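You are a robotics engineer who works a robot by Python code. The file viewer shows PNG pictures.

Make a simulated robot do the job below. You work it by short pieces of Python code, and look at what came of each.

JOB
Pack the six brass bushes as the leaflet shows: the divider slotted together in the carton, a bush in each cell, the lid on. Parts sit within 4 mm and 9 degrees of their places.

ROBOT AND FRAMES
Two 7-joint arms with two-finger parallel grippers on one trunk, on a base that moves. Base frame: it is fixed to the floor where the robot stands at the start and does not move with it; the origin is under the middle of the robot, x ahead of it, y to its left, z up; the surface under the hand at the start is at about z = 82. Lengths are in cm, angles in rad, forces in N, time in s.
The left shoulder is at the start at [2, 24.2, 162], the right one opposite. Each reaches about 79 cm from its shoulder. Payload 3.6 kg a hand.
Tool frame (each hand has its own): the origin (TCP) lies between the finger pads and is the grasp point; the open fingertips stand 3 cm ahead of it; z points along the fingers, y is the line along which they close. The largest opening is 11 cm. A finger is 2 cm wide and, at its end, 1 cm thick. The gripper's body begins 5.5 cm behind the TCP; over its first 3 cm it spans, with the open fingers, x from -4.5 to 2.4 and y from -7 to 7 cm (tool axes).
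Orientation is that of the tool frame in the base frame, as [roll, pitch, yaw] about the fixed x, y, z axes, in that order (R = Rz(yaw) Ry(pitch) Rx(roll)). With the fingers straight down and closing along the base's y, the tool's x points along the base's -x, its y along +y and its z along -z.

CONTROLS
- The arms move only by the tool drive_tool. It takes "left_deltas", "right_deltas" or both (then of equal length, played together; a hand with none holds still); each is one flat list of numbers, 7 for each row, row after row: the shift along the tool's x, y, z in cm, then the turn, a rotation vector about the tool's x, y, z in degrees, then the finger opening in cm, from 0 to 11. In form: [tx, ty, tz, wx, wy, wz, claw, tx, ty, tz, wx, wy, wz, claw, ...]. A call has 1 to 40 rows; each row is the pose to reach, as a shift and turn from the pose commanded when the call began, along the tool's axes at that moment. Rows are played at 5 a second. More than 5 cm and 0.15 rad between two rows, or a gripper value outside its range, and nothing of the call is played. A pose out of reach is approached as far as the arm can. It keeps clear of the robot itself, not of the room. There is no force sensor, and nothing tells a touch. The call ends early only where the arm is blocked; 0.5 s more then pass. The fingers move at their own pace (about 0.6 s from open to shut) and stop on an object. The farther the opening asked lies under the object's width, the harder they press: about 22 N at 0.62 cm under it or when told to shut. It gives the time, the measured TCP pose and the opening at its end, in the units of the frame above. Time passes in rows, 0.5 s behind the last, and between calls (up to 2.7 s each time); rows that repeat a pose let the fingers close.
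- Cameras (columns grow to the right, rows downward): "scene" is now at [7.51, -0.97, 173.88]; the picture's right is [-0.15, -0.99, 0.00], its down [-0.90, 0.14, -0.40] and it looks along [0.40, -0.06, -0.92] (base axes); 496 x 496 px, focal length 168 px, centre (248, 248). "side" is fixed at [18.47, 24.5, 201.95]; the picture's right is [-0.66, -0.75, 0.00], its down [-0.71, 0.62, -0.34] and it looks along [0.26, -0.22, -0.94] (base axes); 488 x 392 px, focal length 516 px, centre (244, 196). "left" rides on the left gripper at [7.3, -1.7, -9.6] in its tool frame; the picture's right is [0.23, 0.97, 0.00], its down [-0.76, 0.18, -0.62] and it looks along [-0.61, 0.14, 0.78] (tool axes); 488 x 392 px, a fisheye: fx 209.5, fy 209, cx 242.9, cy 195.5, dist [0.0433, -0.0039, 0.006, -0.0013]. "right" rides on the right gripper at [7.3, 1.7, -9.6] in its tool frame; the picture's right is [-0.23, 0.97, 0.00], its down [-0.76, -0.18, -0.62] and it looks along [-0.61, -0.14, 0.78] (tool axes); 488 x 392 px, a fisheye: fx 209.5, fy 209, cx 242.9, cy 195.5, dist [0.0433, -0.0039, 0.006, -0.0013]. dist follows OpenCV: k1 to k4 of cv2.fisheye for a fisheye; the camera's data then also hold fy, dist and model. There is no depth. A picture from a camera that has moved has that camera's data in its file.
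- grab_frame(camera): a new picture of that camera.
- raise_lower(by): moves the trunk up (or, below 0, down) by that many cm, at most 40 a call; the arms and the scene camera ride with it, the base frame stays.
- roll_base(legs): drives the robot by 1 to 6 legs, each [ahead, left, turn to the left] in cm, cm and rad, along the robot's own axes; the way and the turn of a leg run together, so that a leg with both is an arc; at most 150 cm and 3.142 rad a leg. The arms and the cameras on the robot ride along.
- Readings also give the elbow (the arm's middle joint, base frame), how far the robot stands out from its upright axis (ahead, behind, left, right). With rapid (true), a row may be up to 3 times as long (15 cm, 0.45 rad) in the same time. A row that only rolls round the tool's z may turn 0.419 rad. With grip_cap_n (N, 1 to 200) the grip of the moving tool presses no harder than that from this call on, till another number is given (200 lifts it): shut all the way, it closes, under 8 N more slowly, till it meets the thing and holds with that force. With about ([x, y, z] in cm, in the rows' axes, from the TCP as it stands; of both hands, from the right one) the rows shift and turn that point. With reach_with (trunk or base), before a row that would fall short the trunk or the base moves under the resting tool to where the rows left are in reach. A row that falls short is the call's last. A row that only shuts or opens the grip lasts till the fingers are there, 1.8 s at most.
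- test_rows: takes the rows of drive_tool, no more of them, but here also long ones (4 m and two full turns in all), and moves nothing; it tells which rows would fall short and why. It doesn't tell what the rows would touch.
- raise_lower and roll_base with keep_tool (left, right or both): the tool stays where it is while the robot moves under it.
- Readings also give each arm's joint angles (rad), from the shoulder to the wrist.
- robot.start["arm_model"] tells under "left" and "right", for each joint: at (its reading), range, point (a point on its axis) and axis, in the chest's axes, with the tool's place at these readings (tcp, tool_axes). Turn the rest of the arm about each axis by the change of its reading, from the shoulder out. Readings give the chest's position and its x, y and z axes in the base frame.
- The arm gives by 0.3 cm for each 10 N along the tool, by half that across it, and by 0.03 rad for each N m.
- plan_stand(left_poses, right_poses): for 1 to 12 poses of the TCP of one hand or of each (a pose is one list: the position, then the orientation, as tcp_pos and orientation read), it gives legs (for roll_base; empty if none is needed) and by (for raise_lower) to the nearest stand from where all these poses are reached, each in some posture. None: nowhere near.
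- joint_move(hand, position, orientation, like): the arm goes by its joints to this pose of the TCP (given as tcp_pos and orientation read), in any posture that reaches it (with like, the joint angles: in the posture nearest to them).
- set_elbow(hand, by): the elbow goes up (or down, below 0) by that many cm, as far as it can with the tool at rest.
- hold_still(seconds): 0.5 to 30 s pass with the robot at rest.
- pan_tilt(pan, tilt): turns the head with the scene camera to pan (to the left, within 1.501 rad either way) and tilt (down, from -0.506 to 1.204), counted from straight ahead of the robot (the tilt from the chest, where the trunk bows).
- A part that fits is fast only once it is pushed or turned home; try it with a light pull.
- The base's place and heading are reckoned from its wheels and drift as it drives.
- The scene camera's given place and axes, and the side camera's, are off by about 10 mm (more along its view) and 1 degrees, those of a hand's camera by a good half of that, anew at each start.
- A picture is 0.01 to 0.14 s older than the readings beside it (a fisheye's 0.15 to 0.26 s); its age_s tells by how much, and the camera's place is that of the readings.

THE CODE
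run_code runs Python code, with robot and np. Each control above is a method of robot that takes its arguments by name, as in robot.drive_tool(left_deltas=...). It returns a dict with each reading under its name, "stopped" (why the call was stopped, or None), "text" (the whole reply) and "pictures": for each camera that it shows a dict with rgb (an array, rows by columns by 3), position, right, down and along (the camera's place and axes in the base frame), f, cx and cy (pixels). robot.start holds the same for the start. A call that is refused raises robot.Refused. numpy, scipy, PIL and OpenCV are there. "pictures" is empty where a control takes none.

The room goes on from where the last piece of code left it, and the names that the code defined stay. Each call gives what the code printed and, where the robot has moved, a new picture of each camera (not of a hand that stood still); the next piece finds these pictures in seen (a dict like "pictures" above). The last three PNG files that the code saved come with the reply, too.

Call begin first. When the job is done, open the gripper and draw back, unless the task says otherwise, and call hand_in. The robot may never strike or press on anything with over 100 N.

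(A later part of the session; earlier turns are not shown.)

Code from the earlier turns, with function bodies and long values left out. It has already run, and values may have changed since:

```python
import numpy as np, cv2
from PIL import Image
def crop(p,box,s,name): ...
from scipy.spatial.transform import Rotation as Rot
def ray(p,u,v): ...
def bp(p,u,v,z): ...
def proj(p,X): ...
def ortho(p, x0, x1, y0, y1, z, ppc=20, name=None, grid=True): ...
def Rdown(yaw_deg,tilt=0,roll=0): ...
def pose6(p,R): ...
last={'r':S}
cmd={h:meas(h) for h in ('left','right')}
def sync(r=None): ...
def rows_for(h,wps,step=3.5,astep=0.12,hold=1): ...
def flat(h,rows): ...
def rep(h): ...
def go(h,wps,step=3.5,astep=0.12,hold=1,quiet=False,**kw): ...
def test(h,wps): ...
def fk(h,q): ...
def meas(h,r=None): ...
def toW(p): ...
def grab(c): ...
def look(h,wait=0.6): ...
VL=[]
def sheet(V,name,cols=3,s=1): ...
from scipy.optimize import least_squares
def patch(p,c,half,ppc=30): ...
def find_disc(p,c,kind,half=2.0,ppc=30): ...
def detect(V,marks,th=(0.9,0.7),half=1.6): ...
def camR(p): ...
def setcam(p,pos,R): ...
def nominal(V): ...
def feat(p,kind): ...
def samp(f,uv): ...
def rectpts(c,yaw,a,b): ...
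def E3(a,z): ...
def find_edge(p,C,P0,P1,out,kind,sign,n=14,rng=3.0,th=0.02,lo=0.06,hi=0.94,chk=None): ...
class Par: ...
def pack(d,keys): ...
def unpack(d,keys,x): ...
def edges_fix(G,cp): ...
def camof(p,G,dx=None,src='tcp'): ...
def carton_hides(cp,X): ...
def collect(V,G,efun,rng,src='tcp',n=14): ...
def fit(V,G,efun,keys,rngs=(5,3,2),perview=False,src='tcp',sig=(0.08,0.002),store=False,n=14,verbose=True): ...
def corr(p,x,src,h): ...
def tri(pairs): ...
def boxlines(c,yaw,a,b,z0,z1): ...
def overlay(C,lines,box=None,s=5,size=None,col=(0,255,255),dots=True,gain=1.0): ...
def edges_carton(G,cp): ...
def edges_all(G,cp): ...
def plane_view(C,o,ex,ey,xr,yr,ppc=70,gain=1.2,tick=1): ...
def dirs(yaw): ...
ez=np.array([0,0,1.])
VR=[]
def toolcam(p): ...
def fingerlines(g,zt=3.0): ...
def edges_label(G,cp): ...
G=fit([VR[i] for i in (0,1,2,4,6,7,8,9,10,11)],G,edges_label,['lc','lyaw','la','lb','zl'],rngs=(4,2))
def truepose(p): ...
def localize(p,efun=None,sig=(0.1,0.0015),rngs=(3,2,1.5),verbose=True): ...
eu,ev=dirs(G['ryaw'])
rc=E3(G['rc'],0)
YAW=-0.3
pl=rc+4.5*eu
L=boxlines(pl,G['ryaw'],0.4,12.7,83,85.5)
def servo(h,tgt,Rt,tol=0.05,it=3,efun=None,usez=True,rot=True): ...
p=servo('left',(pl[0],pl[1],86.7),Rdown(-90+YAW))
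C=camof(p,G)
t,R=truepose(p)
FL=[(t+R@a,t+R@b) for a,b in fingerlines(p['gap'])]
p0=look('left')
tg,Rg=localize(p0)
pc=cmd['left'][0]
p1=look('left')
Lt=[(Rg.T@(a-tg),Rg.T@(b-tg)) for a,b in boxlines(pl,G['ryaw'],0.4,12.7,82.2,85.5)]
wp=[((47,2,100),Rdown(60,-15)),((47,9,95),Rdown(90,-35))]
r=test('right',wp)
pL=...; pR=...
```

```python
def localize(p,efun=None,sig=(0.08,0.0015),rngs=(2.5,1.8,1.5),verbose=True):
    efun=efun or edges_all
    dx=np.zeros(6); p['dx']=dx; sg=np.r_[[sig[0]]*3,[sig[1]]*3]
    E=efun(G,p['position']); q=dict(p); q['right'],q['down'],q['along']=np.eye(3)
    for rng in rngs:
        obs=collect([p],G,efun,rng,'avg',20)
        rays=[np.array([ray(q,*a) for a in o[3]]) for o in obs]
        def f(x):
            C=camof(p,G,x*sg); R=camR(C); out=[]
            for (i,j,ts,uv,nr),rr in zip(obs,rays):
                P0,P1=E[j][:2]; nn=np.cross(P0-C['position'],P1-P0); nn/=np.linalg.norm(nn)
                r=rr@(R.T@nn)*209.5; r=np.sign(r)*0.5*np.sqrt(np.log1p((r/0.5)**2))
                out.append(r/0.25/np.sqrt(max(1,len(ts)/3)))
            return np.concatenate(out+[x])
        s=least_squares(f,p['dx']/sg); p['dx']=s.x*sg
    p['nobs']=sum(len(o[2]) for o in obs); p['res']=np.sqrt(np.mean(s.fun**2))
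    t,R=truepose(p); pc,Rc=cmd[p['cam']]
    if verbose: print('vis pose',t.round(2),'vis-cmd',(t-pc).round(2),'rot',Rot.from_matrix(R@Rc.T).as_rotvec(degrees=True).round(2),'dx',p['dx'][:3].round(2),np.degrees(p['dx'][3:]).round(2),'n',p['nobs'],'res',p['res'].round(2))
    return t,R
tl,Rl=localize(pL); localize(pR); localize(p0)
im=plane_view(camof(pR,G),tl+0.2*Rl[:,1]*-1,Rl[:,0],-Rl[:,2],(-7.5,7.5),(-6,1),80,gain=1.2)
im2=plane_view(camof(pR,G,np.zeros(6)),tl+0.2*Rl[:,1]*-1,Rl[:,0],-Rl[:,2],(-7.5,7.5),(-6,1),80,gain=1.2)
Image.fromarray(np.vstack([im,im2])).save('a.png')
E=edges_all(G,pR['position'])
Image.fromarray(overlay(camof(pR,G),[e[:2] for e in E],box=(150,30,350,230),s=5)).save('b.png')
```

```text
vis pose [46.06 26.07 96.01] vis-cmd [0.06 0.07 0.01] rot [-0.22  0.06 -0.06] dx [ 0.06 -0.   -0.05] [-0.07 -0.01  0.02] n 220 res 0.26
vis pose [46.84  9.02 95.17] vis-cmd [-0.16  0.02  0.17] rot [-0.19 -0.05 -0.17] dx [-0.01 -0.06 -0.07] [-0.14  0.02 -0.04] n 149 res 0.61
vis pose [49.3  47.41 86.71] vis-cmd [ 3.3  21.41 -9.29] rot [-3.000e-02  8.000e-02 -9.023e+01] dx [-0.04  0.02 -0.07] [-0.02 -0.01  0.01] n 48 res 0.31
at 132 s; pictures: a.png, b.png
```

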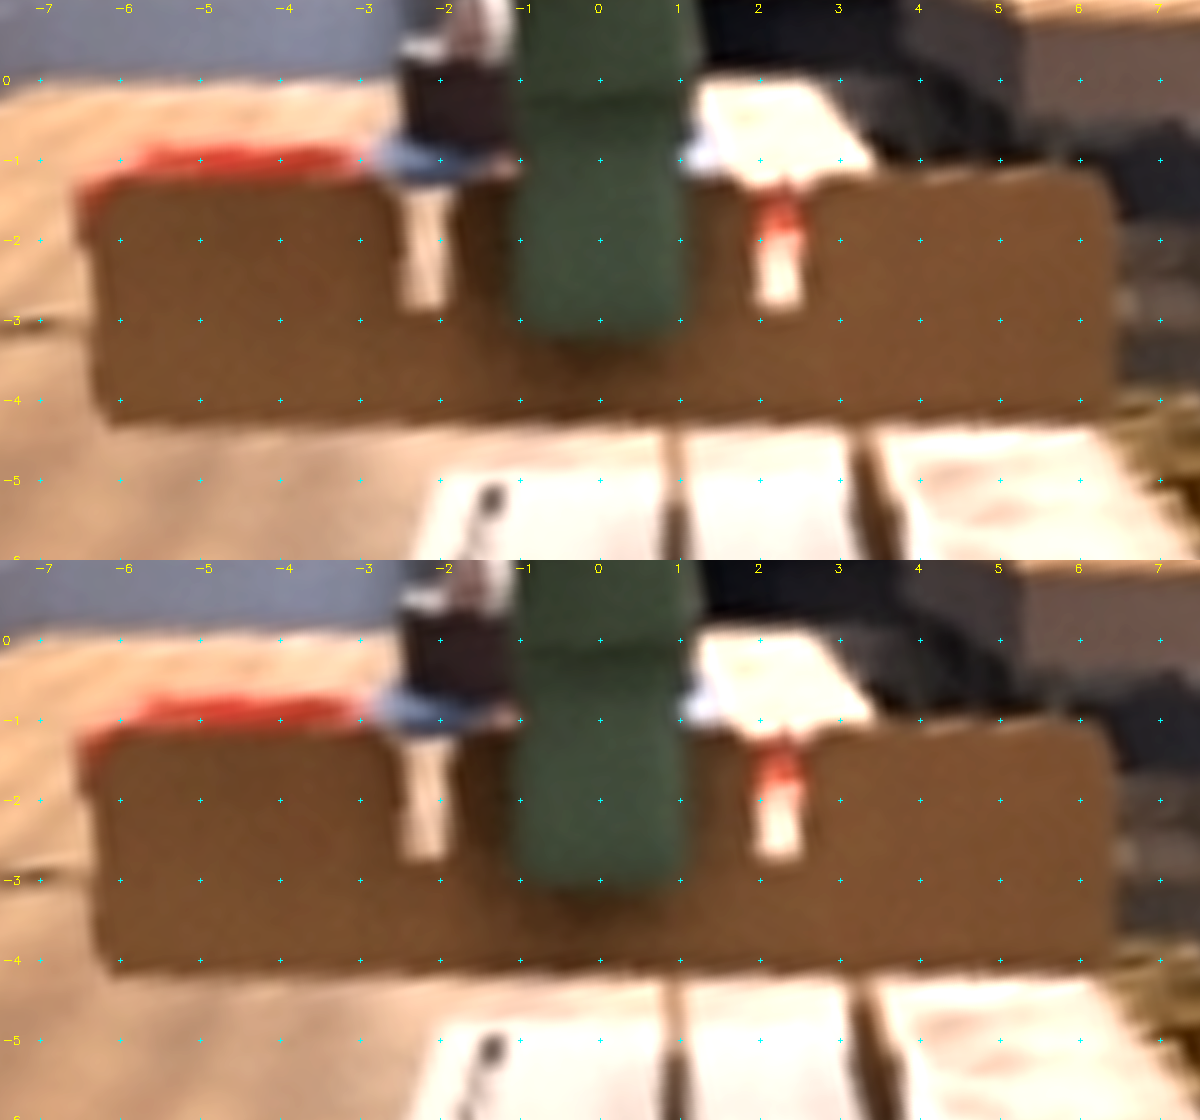

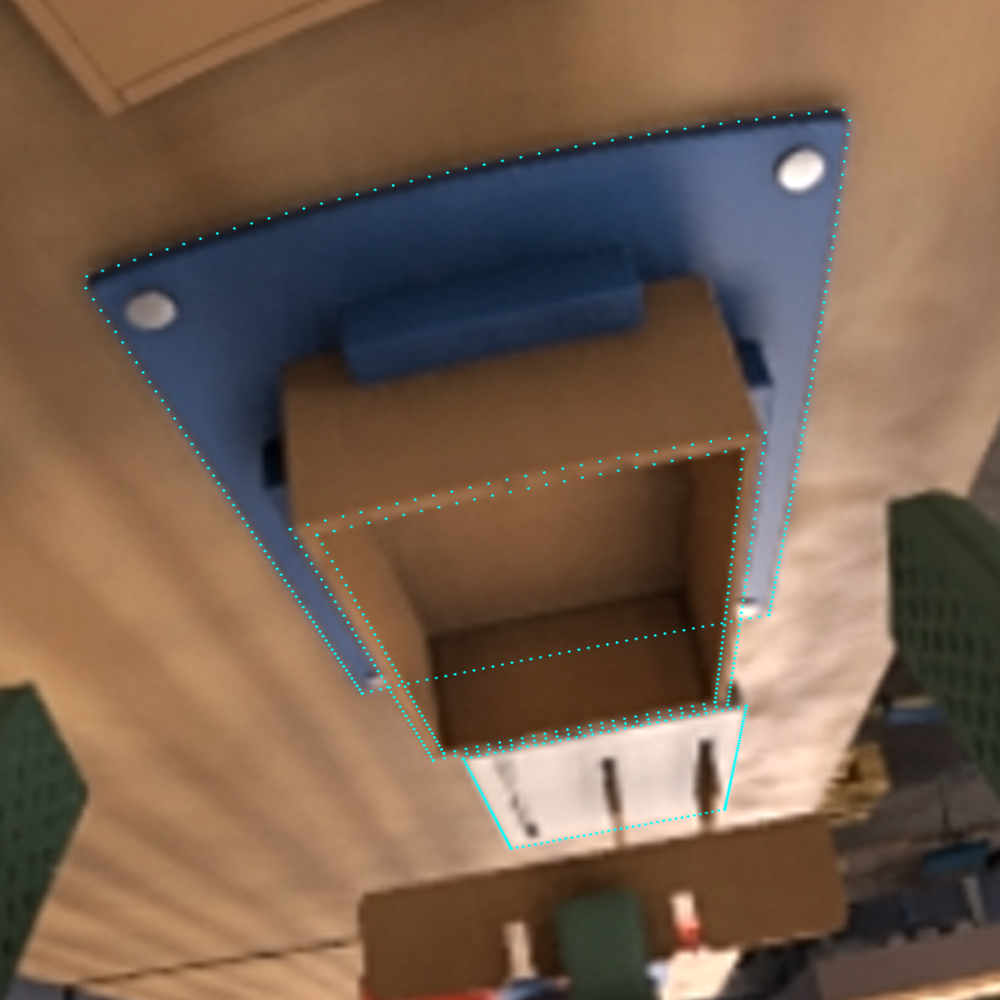

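```python
cu,cv=dirs(G['cyaw']); CC=E3(G['cc'],0); hb=G['cb']/2-G['cw']; ha=G['ca']/2-G['cw']
ims=[plane_view(camof(pR,G),CC+hb*cv,cu,ez,(-7,7),(81.8,87.5),50,gain=1.6),
     plane_view(camof(VR[6],G),CC+ha*cu,cv,ez,(-7,7),(81.8,87.5),50,gain=1.4),
     plane_view(camof(VL[10],G),CC+ha*cu,cv,ez,(-7,7),(81.8,87.5),50,gain=1.8),
     plane_view(camof(VR[9],G),CC+hb*cv,cu,ez,(-7,7),(81.8,87.5),50,gain=1.4)]
sheet(ims,'a.png',2)
go('right',[((46,3,98),Rdown(90,-25))])
go('left',[((CC[0],CC[1],96),Rdown(-90+YAW)),((CC[0],CC[1],92),None,None,1.5)])
p=servo('left',(CC[0],CC[1],92),Rdown(-90+YAW))
def stripL(t,R,ln=12.7,top=1.2,bot=4.35,x0=0.0):
    return [(t+R@a,t+R@b) for a,b in boxlines((x0,0),0,ln,0.4,top,bot)]
def cartonL(): return [e[:2] for e in edges_carton(G,np.zeros(3))]
t,R=truepose(p)
pR=grab('right'); localize(pR)
sheet([overlay(camof(p,G),stripL(t,R)+cartonL(),box=(150,20,350,250),s=3.5,gain=1.3),overlay(camof(pR,G),stripL(t,R)+cartonL(),box=(190,90,320,240),s=3.5*200/130,gain=1.3)[:805]],'b.png',2)
```

```text
right pos [46.03  2.98 98.14] err [ 0.03 -0.02  0.14] rot err deg [ 0.32 -0.29 -0.26] gap 11.01 t 132.4
left pos [45.62 22.66 92.08] err [-0.03  0.26  0.08] rot err deg [-0.11  0.03  0.32] gap 0.35 t 136.4
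  err to go [ 0.01 -0.14 -0.06] [ 0.07 -0.01 -0.34] dx [-0.05 -0.1  -0.05]
  err to go [0.   0.11 0.08] [-0.4   0.02  0.2 ] dx [ 0.03 -0.02 -0.08]
  err to go [ 0.02 -0.03 -0.02] [ 0.09 -0.05  0.15] dx [-0.01 -0.01 -0.08]
vis pose [45.97  2.89 98.04] vis-cmd [-0.03 -0.11  0.04] rot [ 0.3  -0.15 -0.25] dx [-0.07 -0.09 -0.08] [-0.02  0.03  0.01] n 166 res 0.38
at 139 s; pictures: scene, right, left, side, a.png, b.png
```

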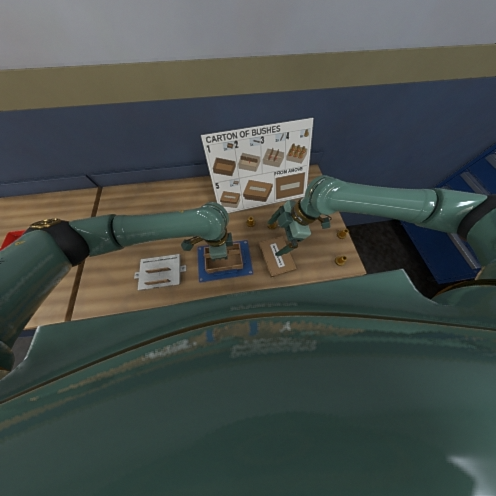

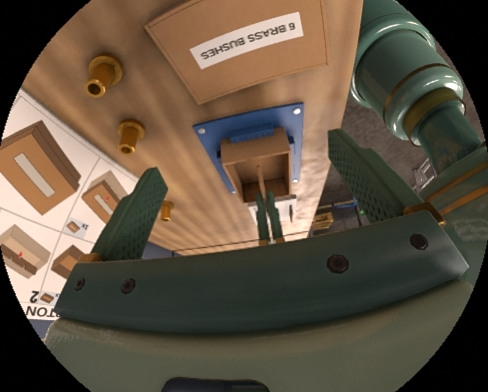

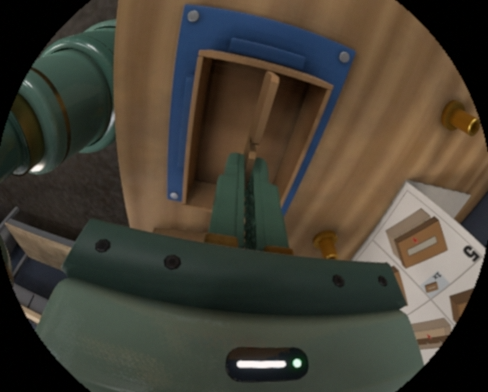

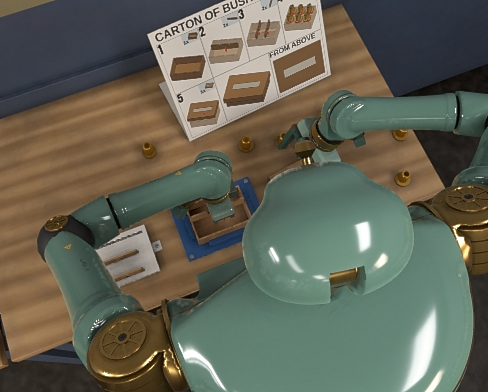

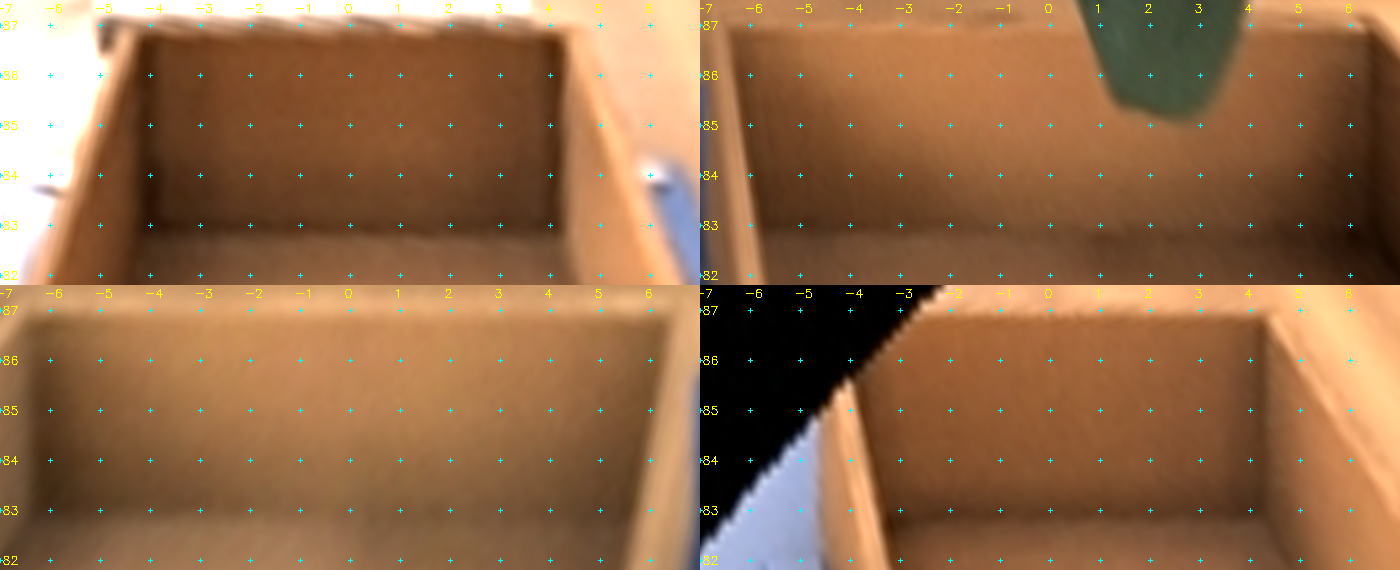

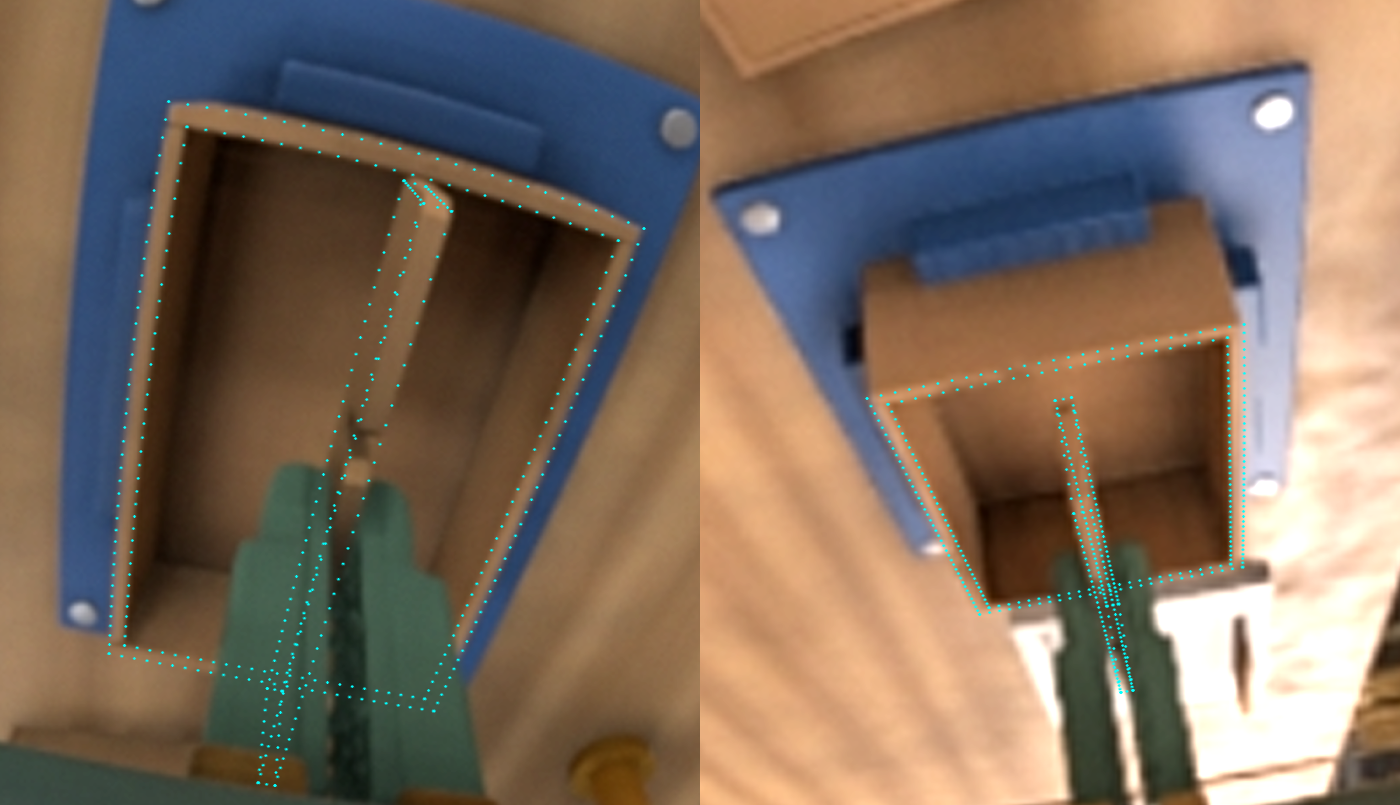

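```python
def down(h,dz,st=0.4,hold=1):
    return go(h,[(cmd[h][0]+[0,0,-dz],None,None,st)],hold=hold,quiet=True)
Rt=Rdown(-90+YAW); ims=[]
for z in (90.8,89.2,87.55):
    t,R=truepose(p); down('left',t[2]-z,0.3)
    p=servo('left',(CC[0],CC[1],z),Rt,tol=0.06,it=2)
    t,R=truepose(p); ims.append(overlay(camof(p,G),stripL(t,R)+cartonL(),box=(200,40,330,240),s=3.6,gain=1.3))
sheet(ims,'a.png',3)
```

```text
err to go [0.01 0.03 0.01] [ 0.1  -0.09  0.17] dx [-0.01 -0.04 -0.04]
  err to go [ 0.02  0.09 -0.06] [ 0.09 -0.04  0.17] dx [ 0.   -0.05 -0.13]
  err to go [-0.03  0.   -0.02] [ 0.07 -0.02  0.16] dx [-0.06 -0.07 -0.03]
  err to go [-0.09 -0.09  0.08] [ 0.14 -0.02  0.14] dx [-0.1  -0.06 -0.14]
  err to go [-0.04 -0.1   0.03] [ 0.11 -0.11 -0.36] dx [-0.03 -0.04 -0.07]
  err to go [ 0.08 -0.01 -0.04] [0.18 0.39 0.2 ] dx [-0.1  -0.09 -0.07]
at 149 s; pictures: scene, left, side, a.png
```

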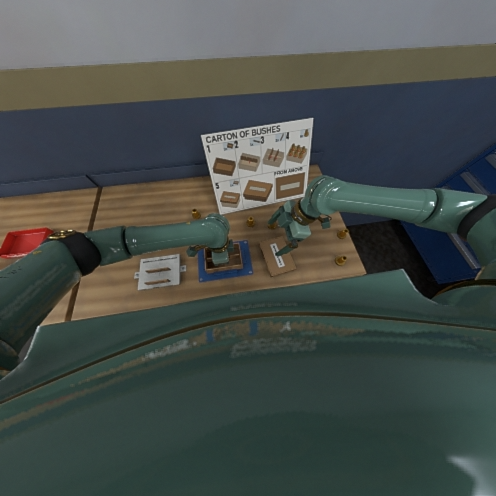

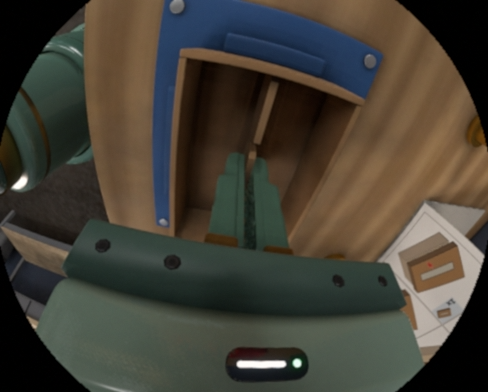

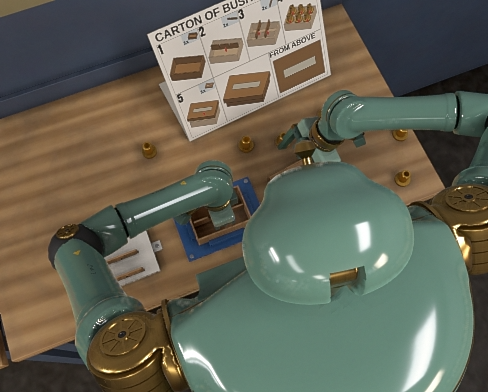

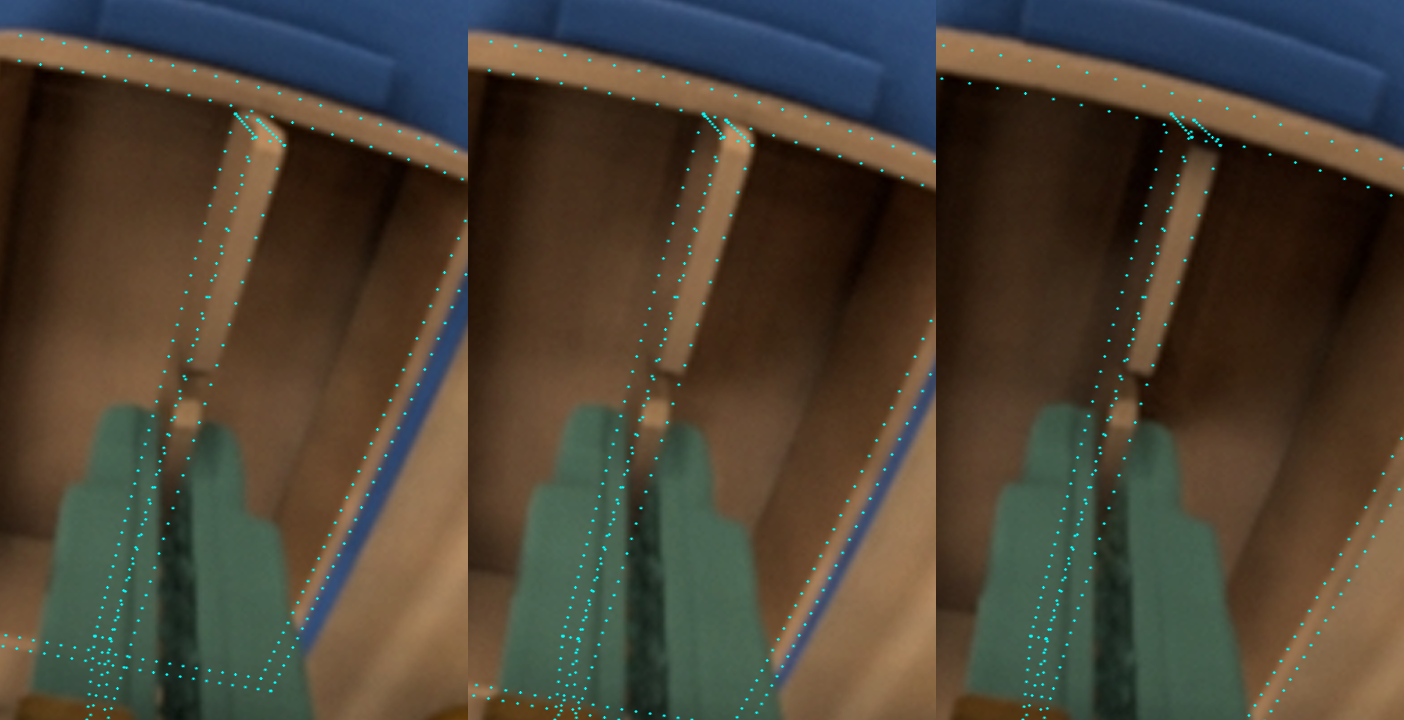

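```python
def edges_fixed(G,cp): return edges_all(G,cp)[:8]
def edges_plate(G,cp): return edges_all(G,cp)[:4]
p=look('left'); t,R=localize(p,edges_plate)
pR=grab('right'); localize(pR,edges_plate)
g=fit([p],G,edges_carton,['cc','cyaw'],rngs=(6,3))
g2=fit([pR],G,edges_carton,['cc','cyaw'],rngs=(3,2))
print(last['r']['left_joint angles'],last['r']['left_elbow'],last['r']['chest position'])
sheet([overlay(camof(p,G),stripL(t,R)+[e[:2] for e in edges_all(G,p['position'])],box=(140,0,400,260),s=2.7,gain=1.5),overlay(camof(pR,G),stripL(t,R)+[e[:2] for e in edges_all(G,pR['position'])],box=(185,90,315,220),s=5.4,gain=1.3)],'b.png',2)
```

```text
vis pose [45.62 22.4  87.66] vis-cmd [0.04 0.11 0.08] rot [-0.18 -0.26 -0.04] dx [-0.06 -0.11  0.  ] [0.   0.01 0.03] n 32 res 0.31
vis pose [45.98  2.89 98.04] vis-cmd [-0.02 -0.11  0.04] rot [ 0.28 -0.15 -0.22] dx [-0.06 -0.09 -0.07] [-0.04  0.02  0.04] n 60 res 0.26
n 49 rms 0.297 med 0.174
n 50 rms 0.291 med 0.164
{'cc': [45.685, 22.482], 'cyaw': -0.458}
n 65 rms 0.19 med 0.093
n 65 rms 0.17 med 0.095
{'cc': [45.664, 22.468], 'cyaw': -0.176}
[0.944, 0.346, -1.649, 1.691, 1.374, -1.632, 0.363] [54.53, 33.5, 114.45] [19.34, 12.38, 133.38]
at 150 s; pictures: scene, side, b.png
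```

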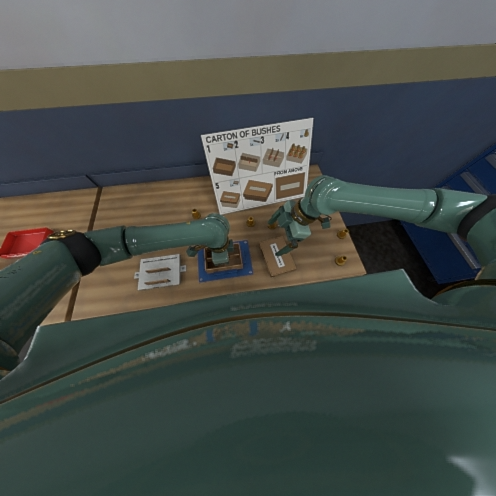

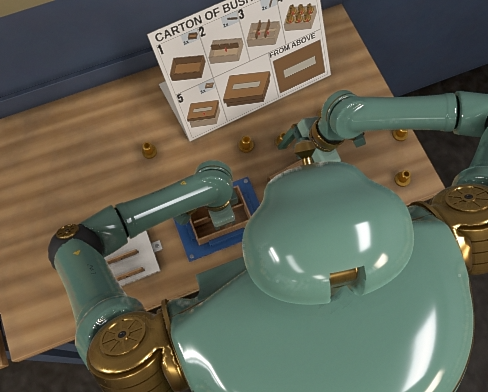

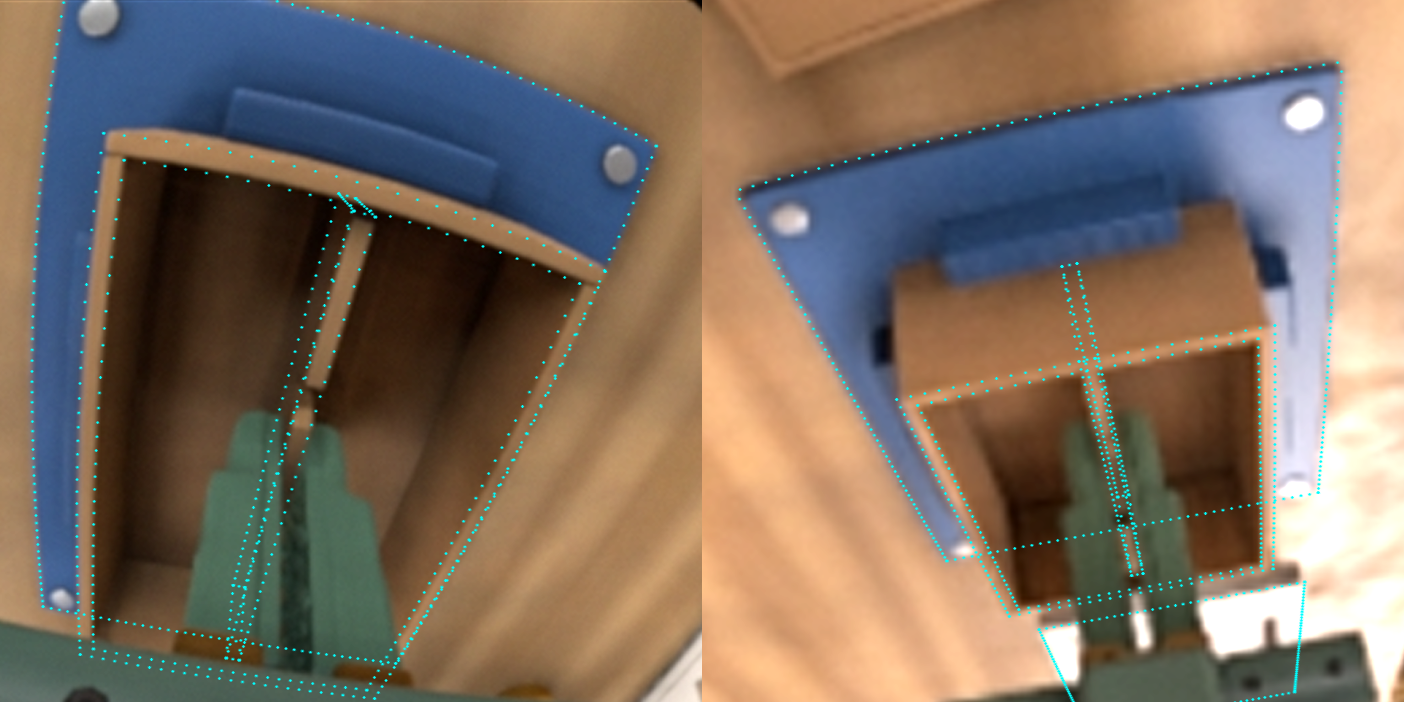

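```python
G['cc']=np.array([45.67,22.47]); CC=E3(G['cc'],0)
t,R=localize(p)
go('left',[(cmd['left'][0]+[0.04,0.02,-0.25],None)],quiet=True)
for k in range(4):
    p=look('left'); t,R=localize(p); print('   cmd z',cmd['left'][0][2].round(2),last['r']['left_joint angles'])
    if k<3: down('left',0.1)
Image.fromarray(overlay(camof(p,G),stripL(t,R)+cartonL(),box=(200,40,330,240),s=4.5,gain=1.8)).save('a.png')
```

```text
vis pose [45.59 22.39 87.6 ] vis-cmd [0.02 0.1  0.02] rot [-0.1  -0.26 -0.  ] dx [-0.09 -0.12 -0.06] [0.08 0.02 0.07] n 104 res 0.47
vis pose [45.61 22.38 87.37] vis-cmd [0.   0.07 0.04] rot [-0.13 -0.31  0.02] dx [-0.   -0.1  -0.06] [ 0.08 -0.01  0.05] n 103 res 0.46
   cmd z 87.33 [0.941, 0.344, -1.649, 1.682, 1.368, -1.627, 0.356]
vis pose [45.64 22.37 87.33] vis-cmd [0.03 0.06 0.1 ] rot [-0.13 -0.3   0.01] dx [ 0.   -0.1  -0.06] [ 0.08 -0.    0.05] n 103 res 0.46
   cmd z 87.23 [0.939, 0.342, -1.649, 1.681, 1.367, -1.625, 0.354]
vis pose [45.67 22.36 87.2 ] vis-cmd [0.06 0.05 0.08] rot [-0.14 -0.3   0.02] dx [-0.05 -0.13 -0.11] [ 0.07 -0.01  0.04] n 103 res 0.49
   cmd z 87.13 [0.937, 0.34, -1.649, 1.676, 1.365, -1.621, 0.351]
vis pose [45.64 22.33 87.18] vis-cmd [0.03 0.03 0.15] rot [-0.11 -0.31 -0.04] dx [-0.01 -0.05 -0.05] [-0.09  0.07  0.02] n 102 res 0.5
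   cmd z 87.03 [0.937, 0.337, -1.651, 1.674, 1.363, -1.625, 0.356]
at 154 s; pictures: scene, left, side, a.png
```

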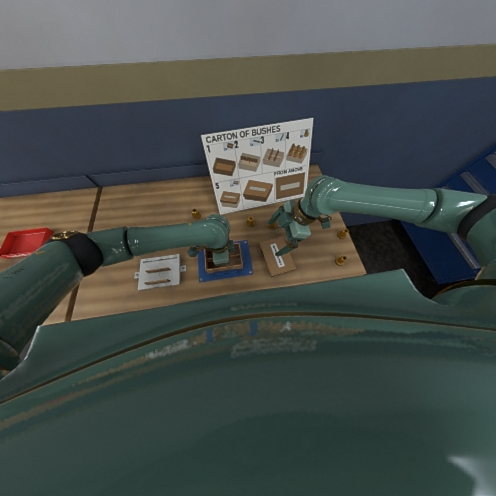

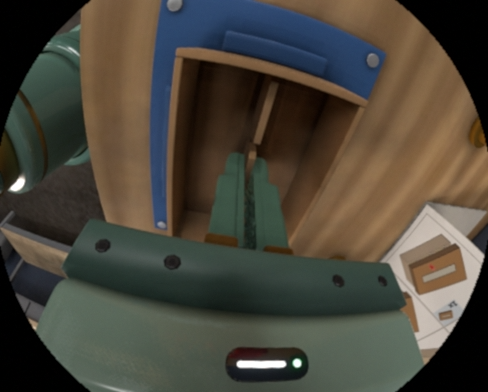

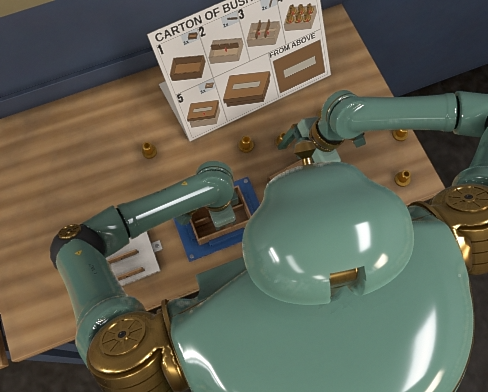

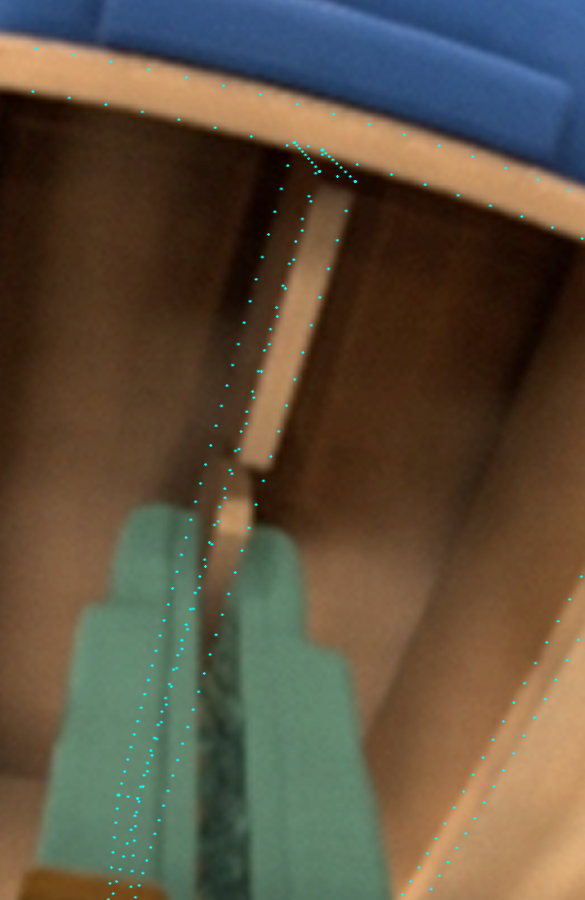

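```python
go('left',[(None,None,0.8)],hold=3,grip_cap_n=5)
go('left',[(None,None,1.6),(None,None,2.6)],hold=2)
pa=look('left'); localize(pa)
go('left',[(cmd['left'][0]+[0,0,4],None,None,0.7)])
pb=look('left'); localize(pb)
LL=boxlines(CC,G['cyaw'],0.4,12.7,82.8,85.95)
pR=grab('right'); localize(pR)
sheet([overlay(camof(q,G),LL+cartonL(),box=(160,30,350,250),s=3.6,gain=1.7) for q in (pa,pb)],'a.png',2)
```

```text
left pos [45.79 22.29 87.1 ] err [ 0.17 -0.02  0.07] rot err deg [ 0.05 -0.3  -0.09] gap 0.83 t 155.2
left pos [45.74 22.29 87.12] err [ 0.13 -0.02  0.09] rot err deg [ 0.11 -0.18 -0.09] gap 2.63 t 156.6
vis pose [45.61 22.31 87.09] vis-cmd [-0.    0.    0.06] rot [ 0.01 -0.18 -0.03] dx [-0.01 -0.02 -0.04] [-0.09  0.07 -0.03] n 98 res 0.53
left pos [45.68 22.43 91.04] err [0.07 0.13 0.01] rot err deg [-0.07 -0.24  0.03] gap 2.63 t 158.8
vis pose [45.68 22.4  90.99] vis-cmd [ 0.06  0.1  -0.03] rot [ 0.02 -0.16 -0.02] dx [ 0.03 -0.02 -0.  ] [-0.08  0.06  0.01] n 126 res 0.41
vis pose [45.99  2.91 98.06] vis-cmd [-0.01 -0.09  0.06] rot [ 0.24 -0.12 -0.25] dx [-0.04 -0.08 -0.05] [-0.08  0.05  0.01] n 161 res 0.41
at 159 s; pictures: scene, left, side, a.png
```

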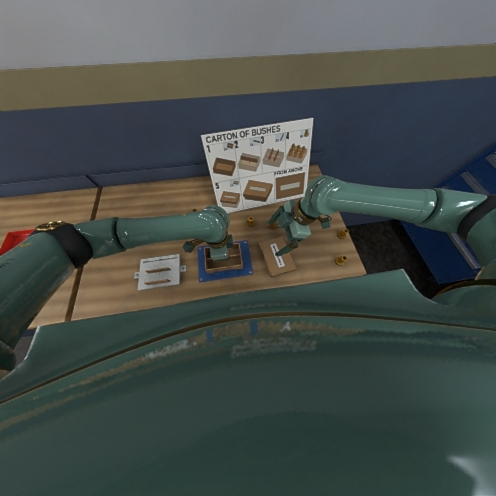

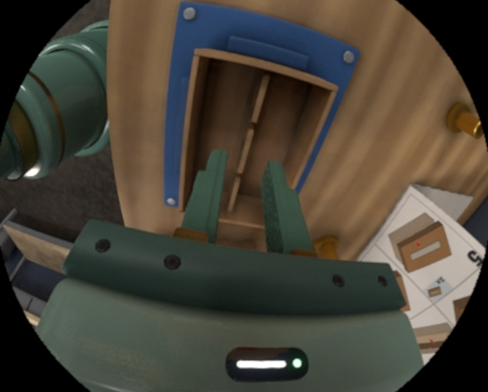

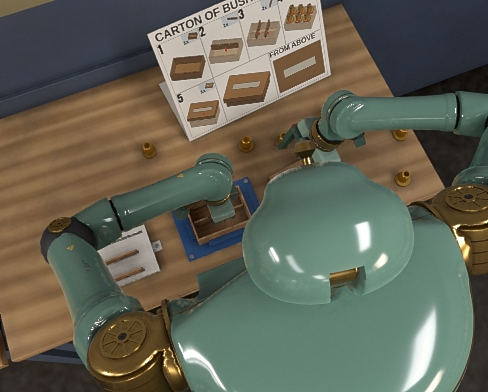

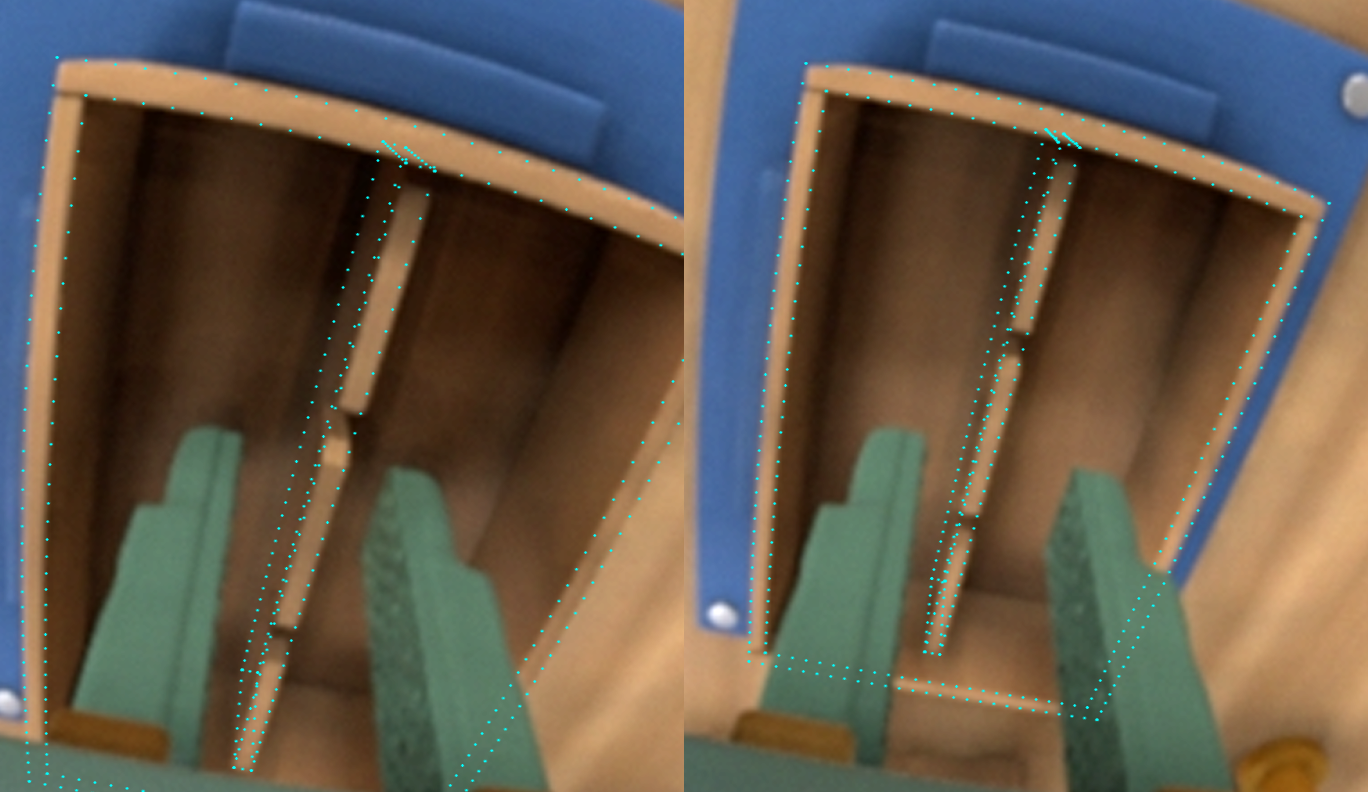

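```python
go('left',[(cmd['left'][0]+[0,0,5],None,None,2)])
V2=[look('left')]
for v in [((46,24,96),Rdown(-45),8.),((46,24,94),Rdown(0),8.),((43,24,93),Rdown(0,-10),8.)]:
    go('left',[v],quiet=True); V2.append(look('left'))
for q in V2: localize(q,edges_fixed)
G=fit(V2+[pb],G,edges_all,['cc','cyaw'],rngs=(3,2),perview=True,store=True,sig=(0.06,0.0015))
cu,cv=dirs(G['cyaw']); CC=E3(G['cc'],0)
ims=[plane_view(camof(q,G),CC+ez*85.95,cv,cu,(-7.5,7.5),(-1.6,1.6),90,gain=1.6) for q in V2]+[plane_view(camof(V2[3],G),CC-0.2*cu,cv,ez,(-7.5,7.5),(83.5,86.7),90,gain=1.8)]
Image.fromarray(np.vstack(ims)).save('a.png')
```

```text
left pos [45.58 22.32 96.07] err [-0.03  0.02  0.04] rot err deg [ 0.05 -0.24 -0.03] gap 2.63 t 160.7
vis pose [45.55 22.33 96.05] vis-cmd [ 2.55 -1.67  3.05] rot [  8.22   7.65 -90.23] dx [-0.04 -0.07 -0.02] [-0.02  0.02  0.01] n 56 res 0.2
vis pose [46.1  24.03 96.02] vis-cmd [3.1  0.03 3.02] rot [  4.25   9.45 -44.9 ] dx [ 0.   -0.01  0.  ] [-0.02  0.    0.02] n 56 res 0.17
vis pose [46.   24.1  94.14] vis-cmd [3.   0.1  1.14] rot [ 0.08 10.    0.02] dx [ 0.04 -0.05 -0.03] [-0.15  0.01  0.  ] n 109 res 0.27
vis pose [43.06 24.14 93.03] vis-cmd [0.06 0.14 0.03] rot [ 0.08 -0.03  0.01] dx [-0.   -0.01 -0.02] [-0.14  0.02 -0.  ] n 87 res 0.27
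n 625 rms 0.153 med 0.068
n 631 rms 0.129 med 0.058
{'cc': [45.631, 22.44], 'cyaw': -0.371}
at 168 s; pictures: scene, left, side, a.png
```

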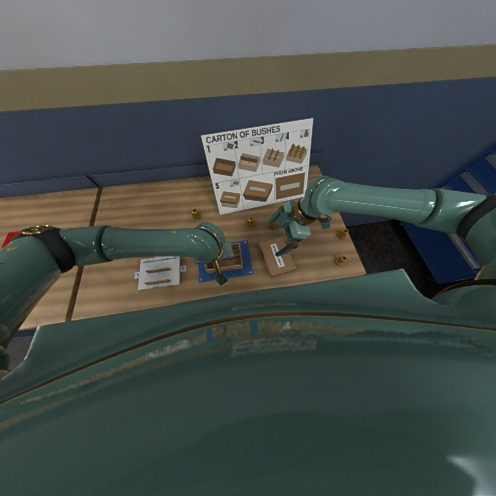

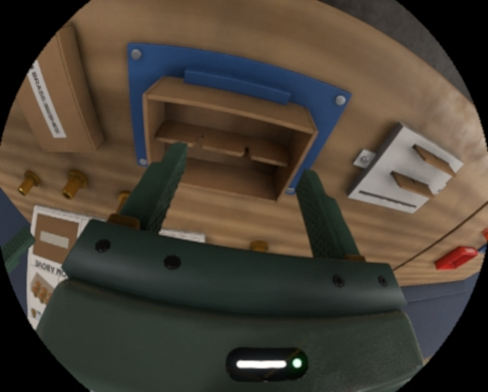

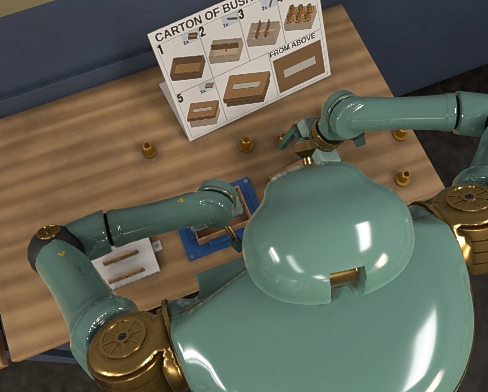

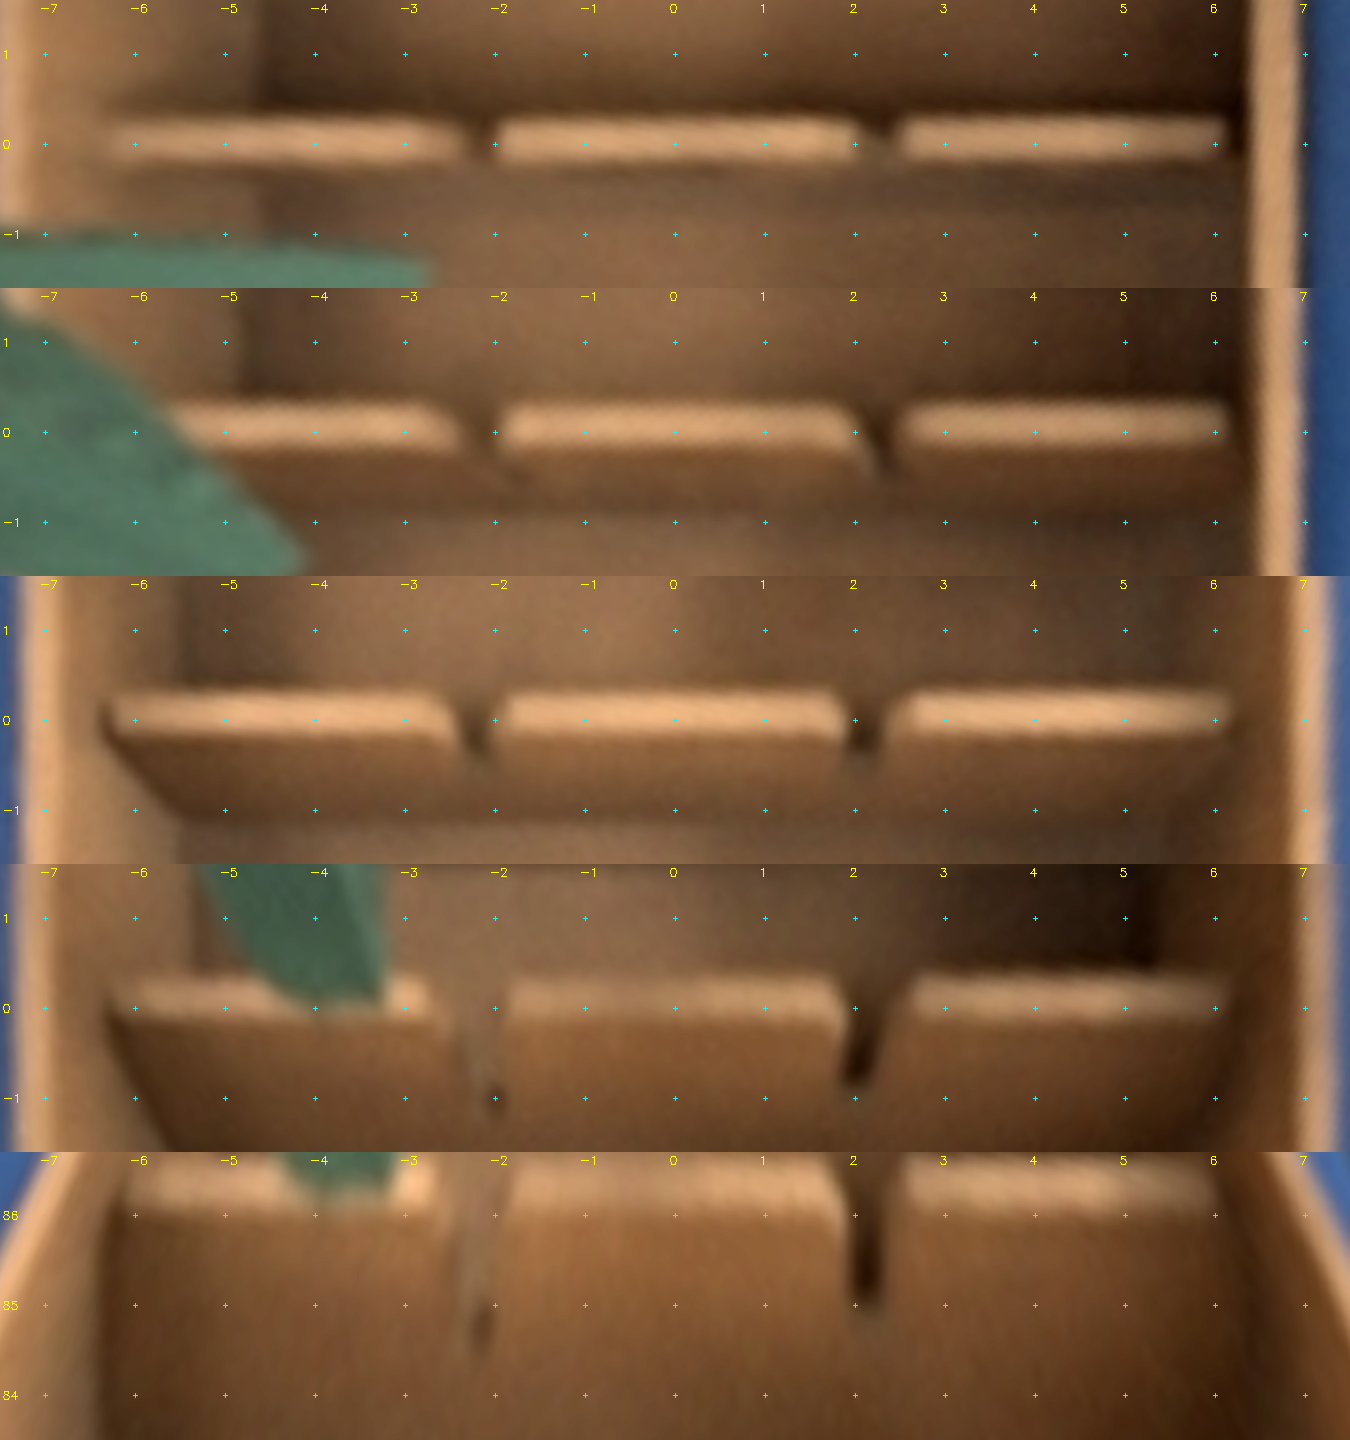

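```python
def approach_short(k):
    ps=rc+k*4.5*eu; pg=ps-2.0*ev
    go('left',[((44,34,97),Rdown(-30),2.6),((pg[0],pg[1],95),Rdown(-90+YAW)),((pg[0],pg[1],89.5),None,None,1.5)],astep=0.14)
    p=servo('left',(pg[0],pg[1],89.5),Rdown(-90+YAW),tol=0.08,it=1)
    down('left',2.8,0.7)
    p=servo('left',(pg[0],pg[1],86.7),Rdown(-90+YAW),tol=0.05)
    t,R=truepose(p); FL=[(t+R@a,t+R@b) for a,b in fingerlines(p['gap'])]
    Image.fromarray(overlay(camof(p,G),boxlines(ps,G['ryaw'],0.4,8.25,83,85.5)+FL,box=(170,30,330,260),s=4.5,gain=1.3)).save('a.png')
    return ps
ps=approach_short(0)
```

```text
left pos [44.73 45.41 89.6 ] err [-0.07 -0.02  0.1 ] rot err deg [0.11 0.09 0.09] gap 2.68 t 171.2
  err to go [-0.02 -0.11 -0.02] [-0.06  0.01 -0.15] dx [ 0.07  0.02 -0.07]
  err to go [ 0.05 -0.04 -0.05] [-0.06  0.04 -0.12] dx [-0.09 -0.02 -0.02]
  err to go [ 0.1   0.   -0.03] [-0.14 -0.01 -0.15] dx [-0.07  0.08 -0.12]
  err to go [-0.08 -0.   -0.01] [-0.09 -0.02  0.41] dx [-0.03 -0.03  0.01]
  err to go [-0.01 -0.03  0.03] [-0.06 -0.03 -0.14] dx [-0.07  0.07 -0.04]
at 178 s; pictures: scene, left, side, a.png
```

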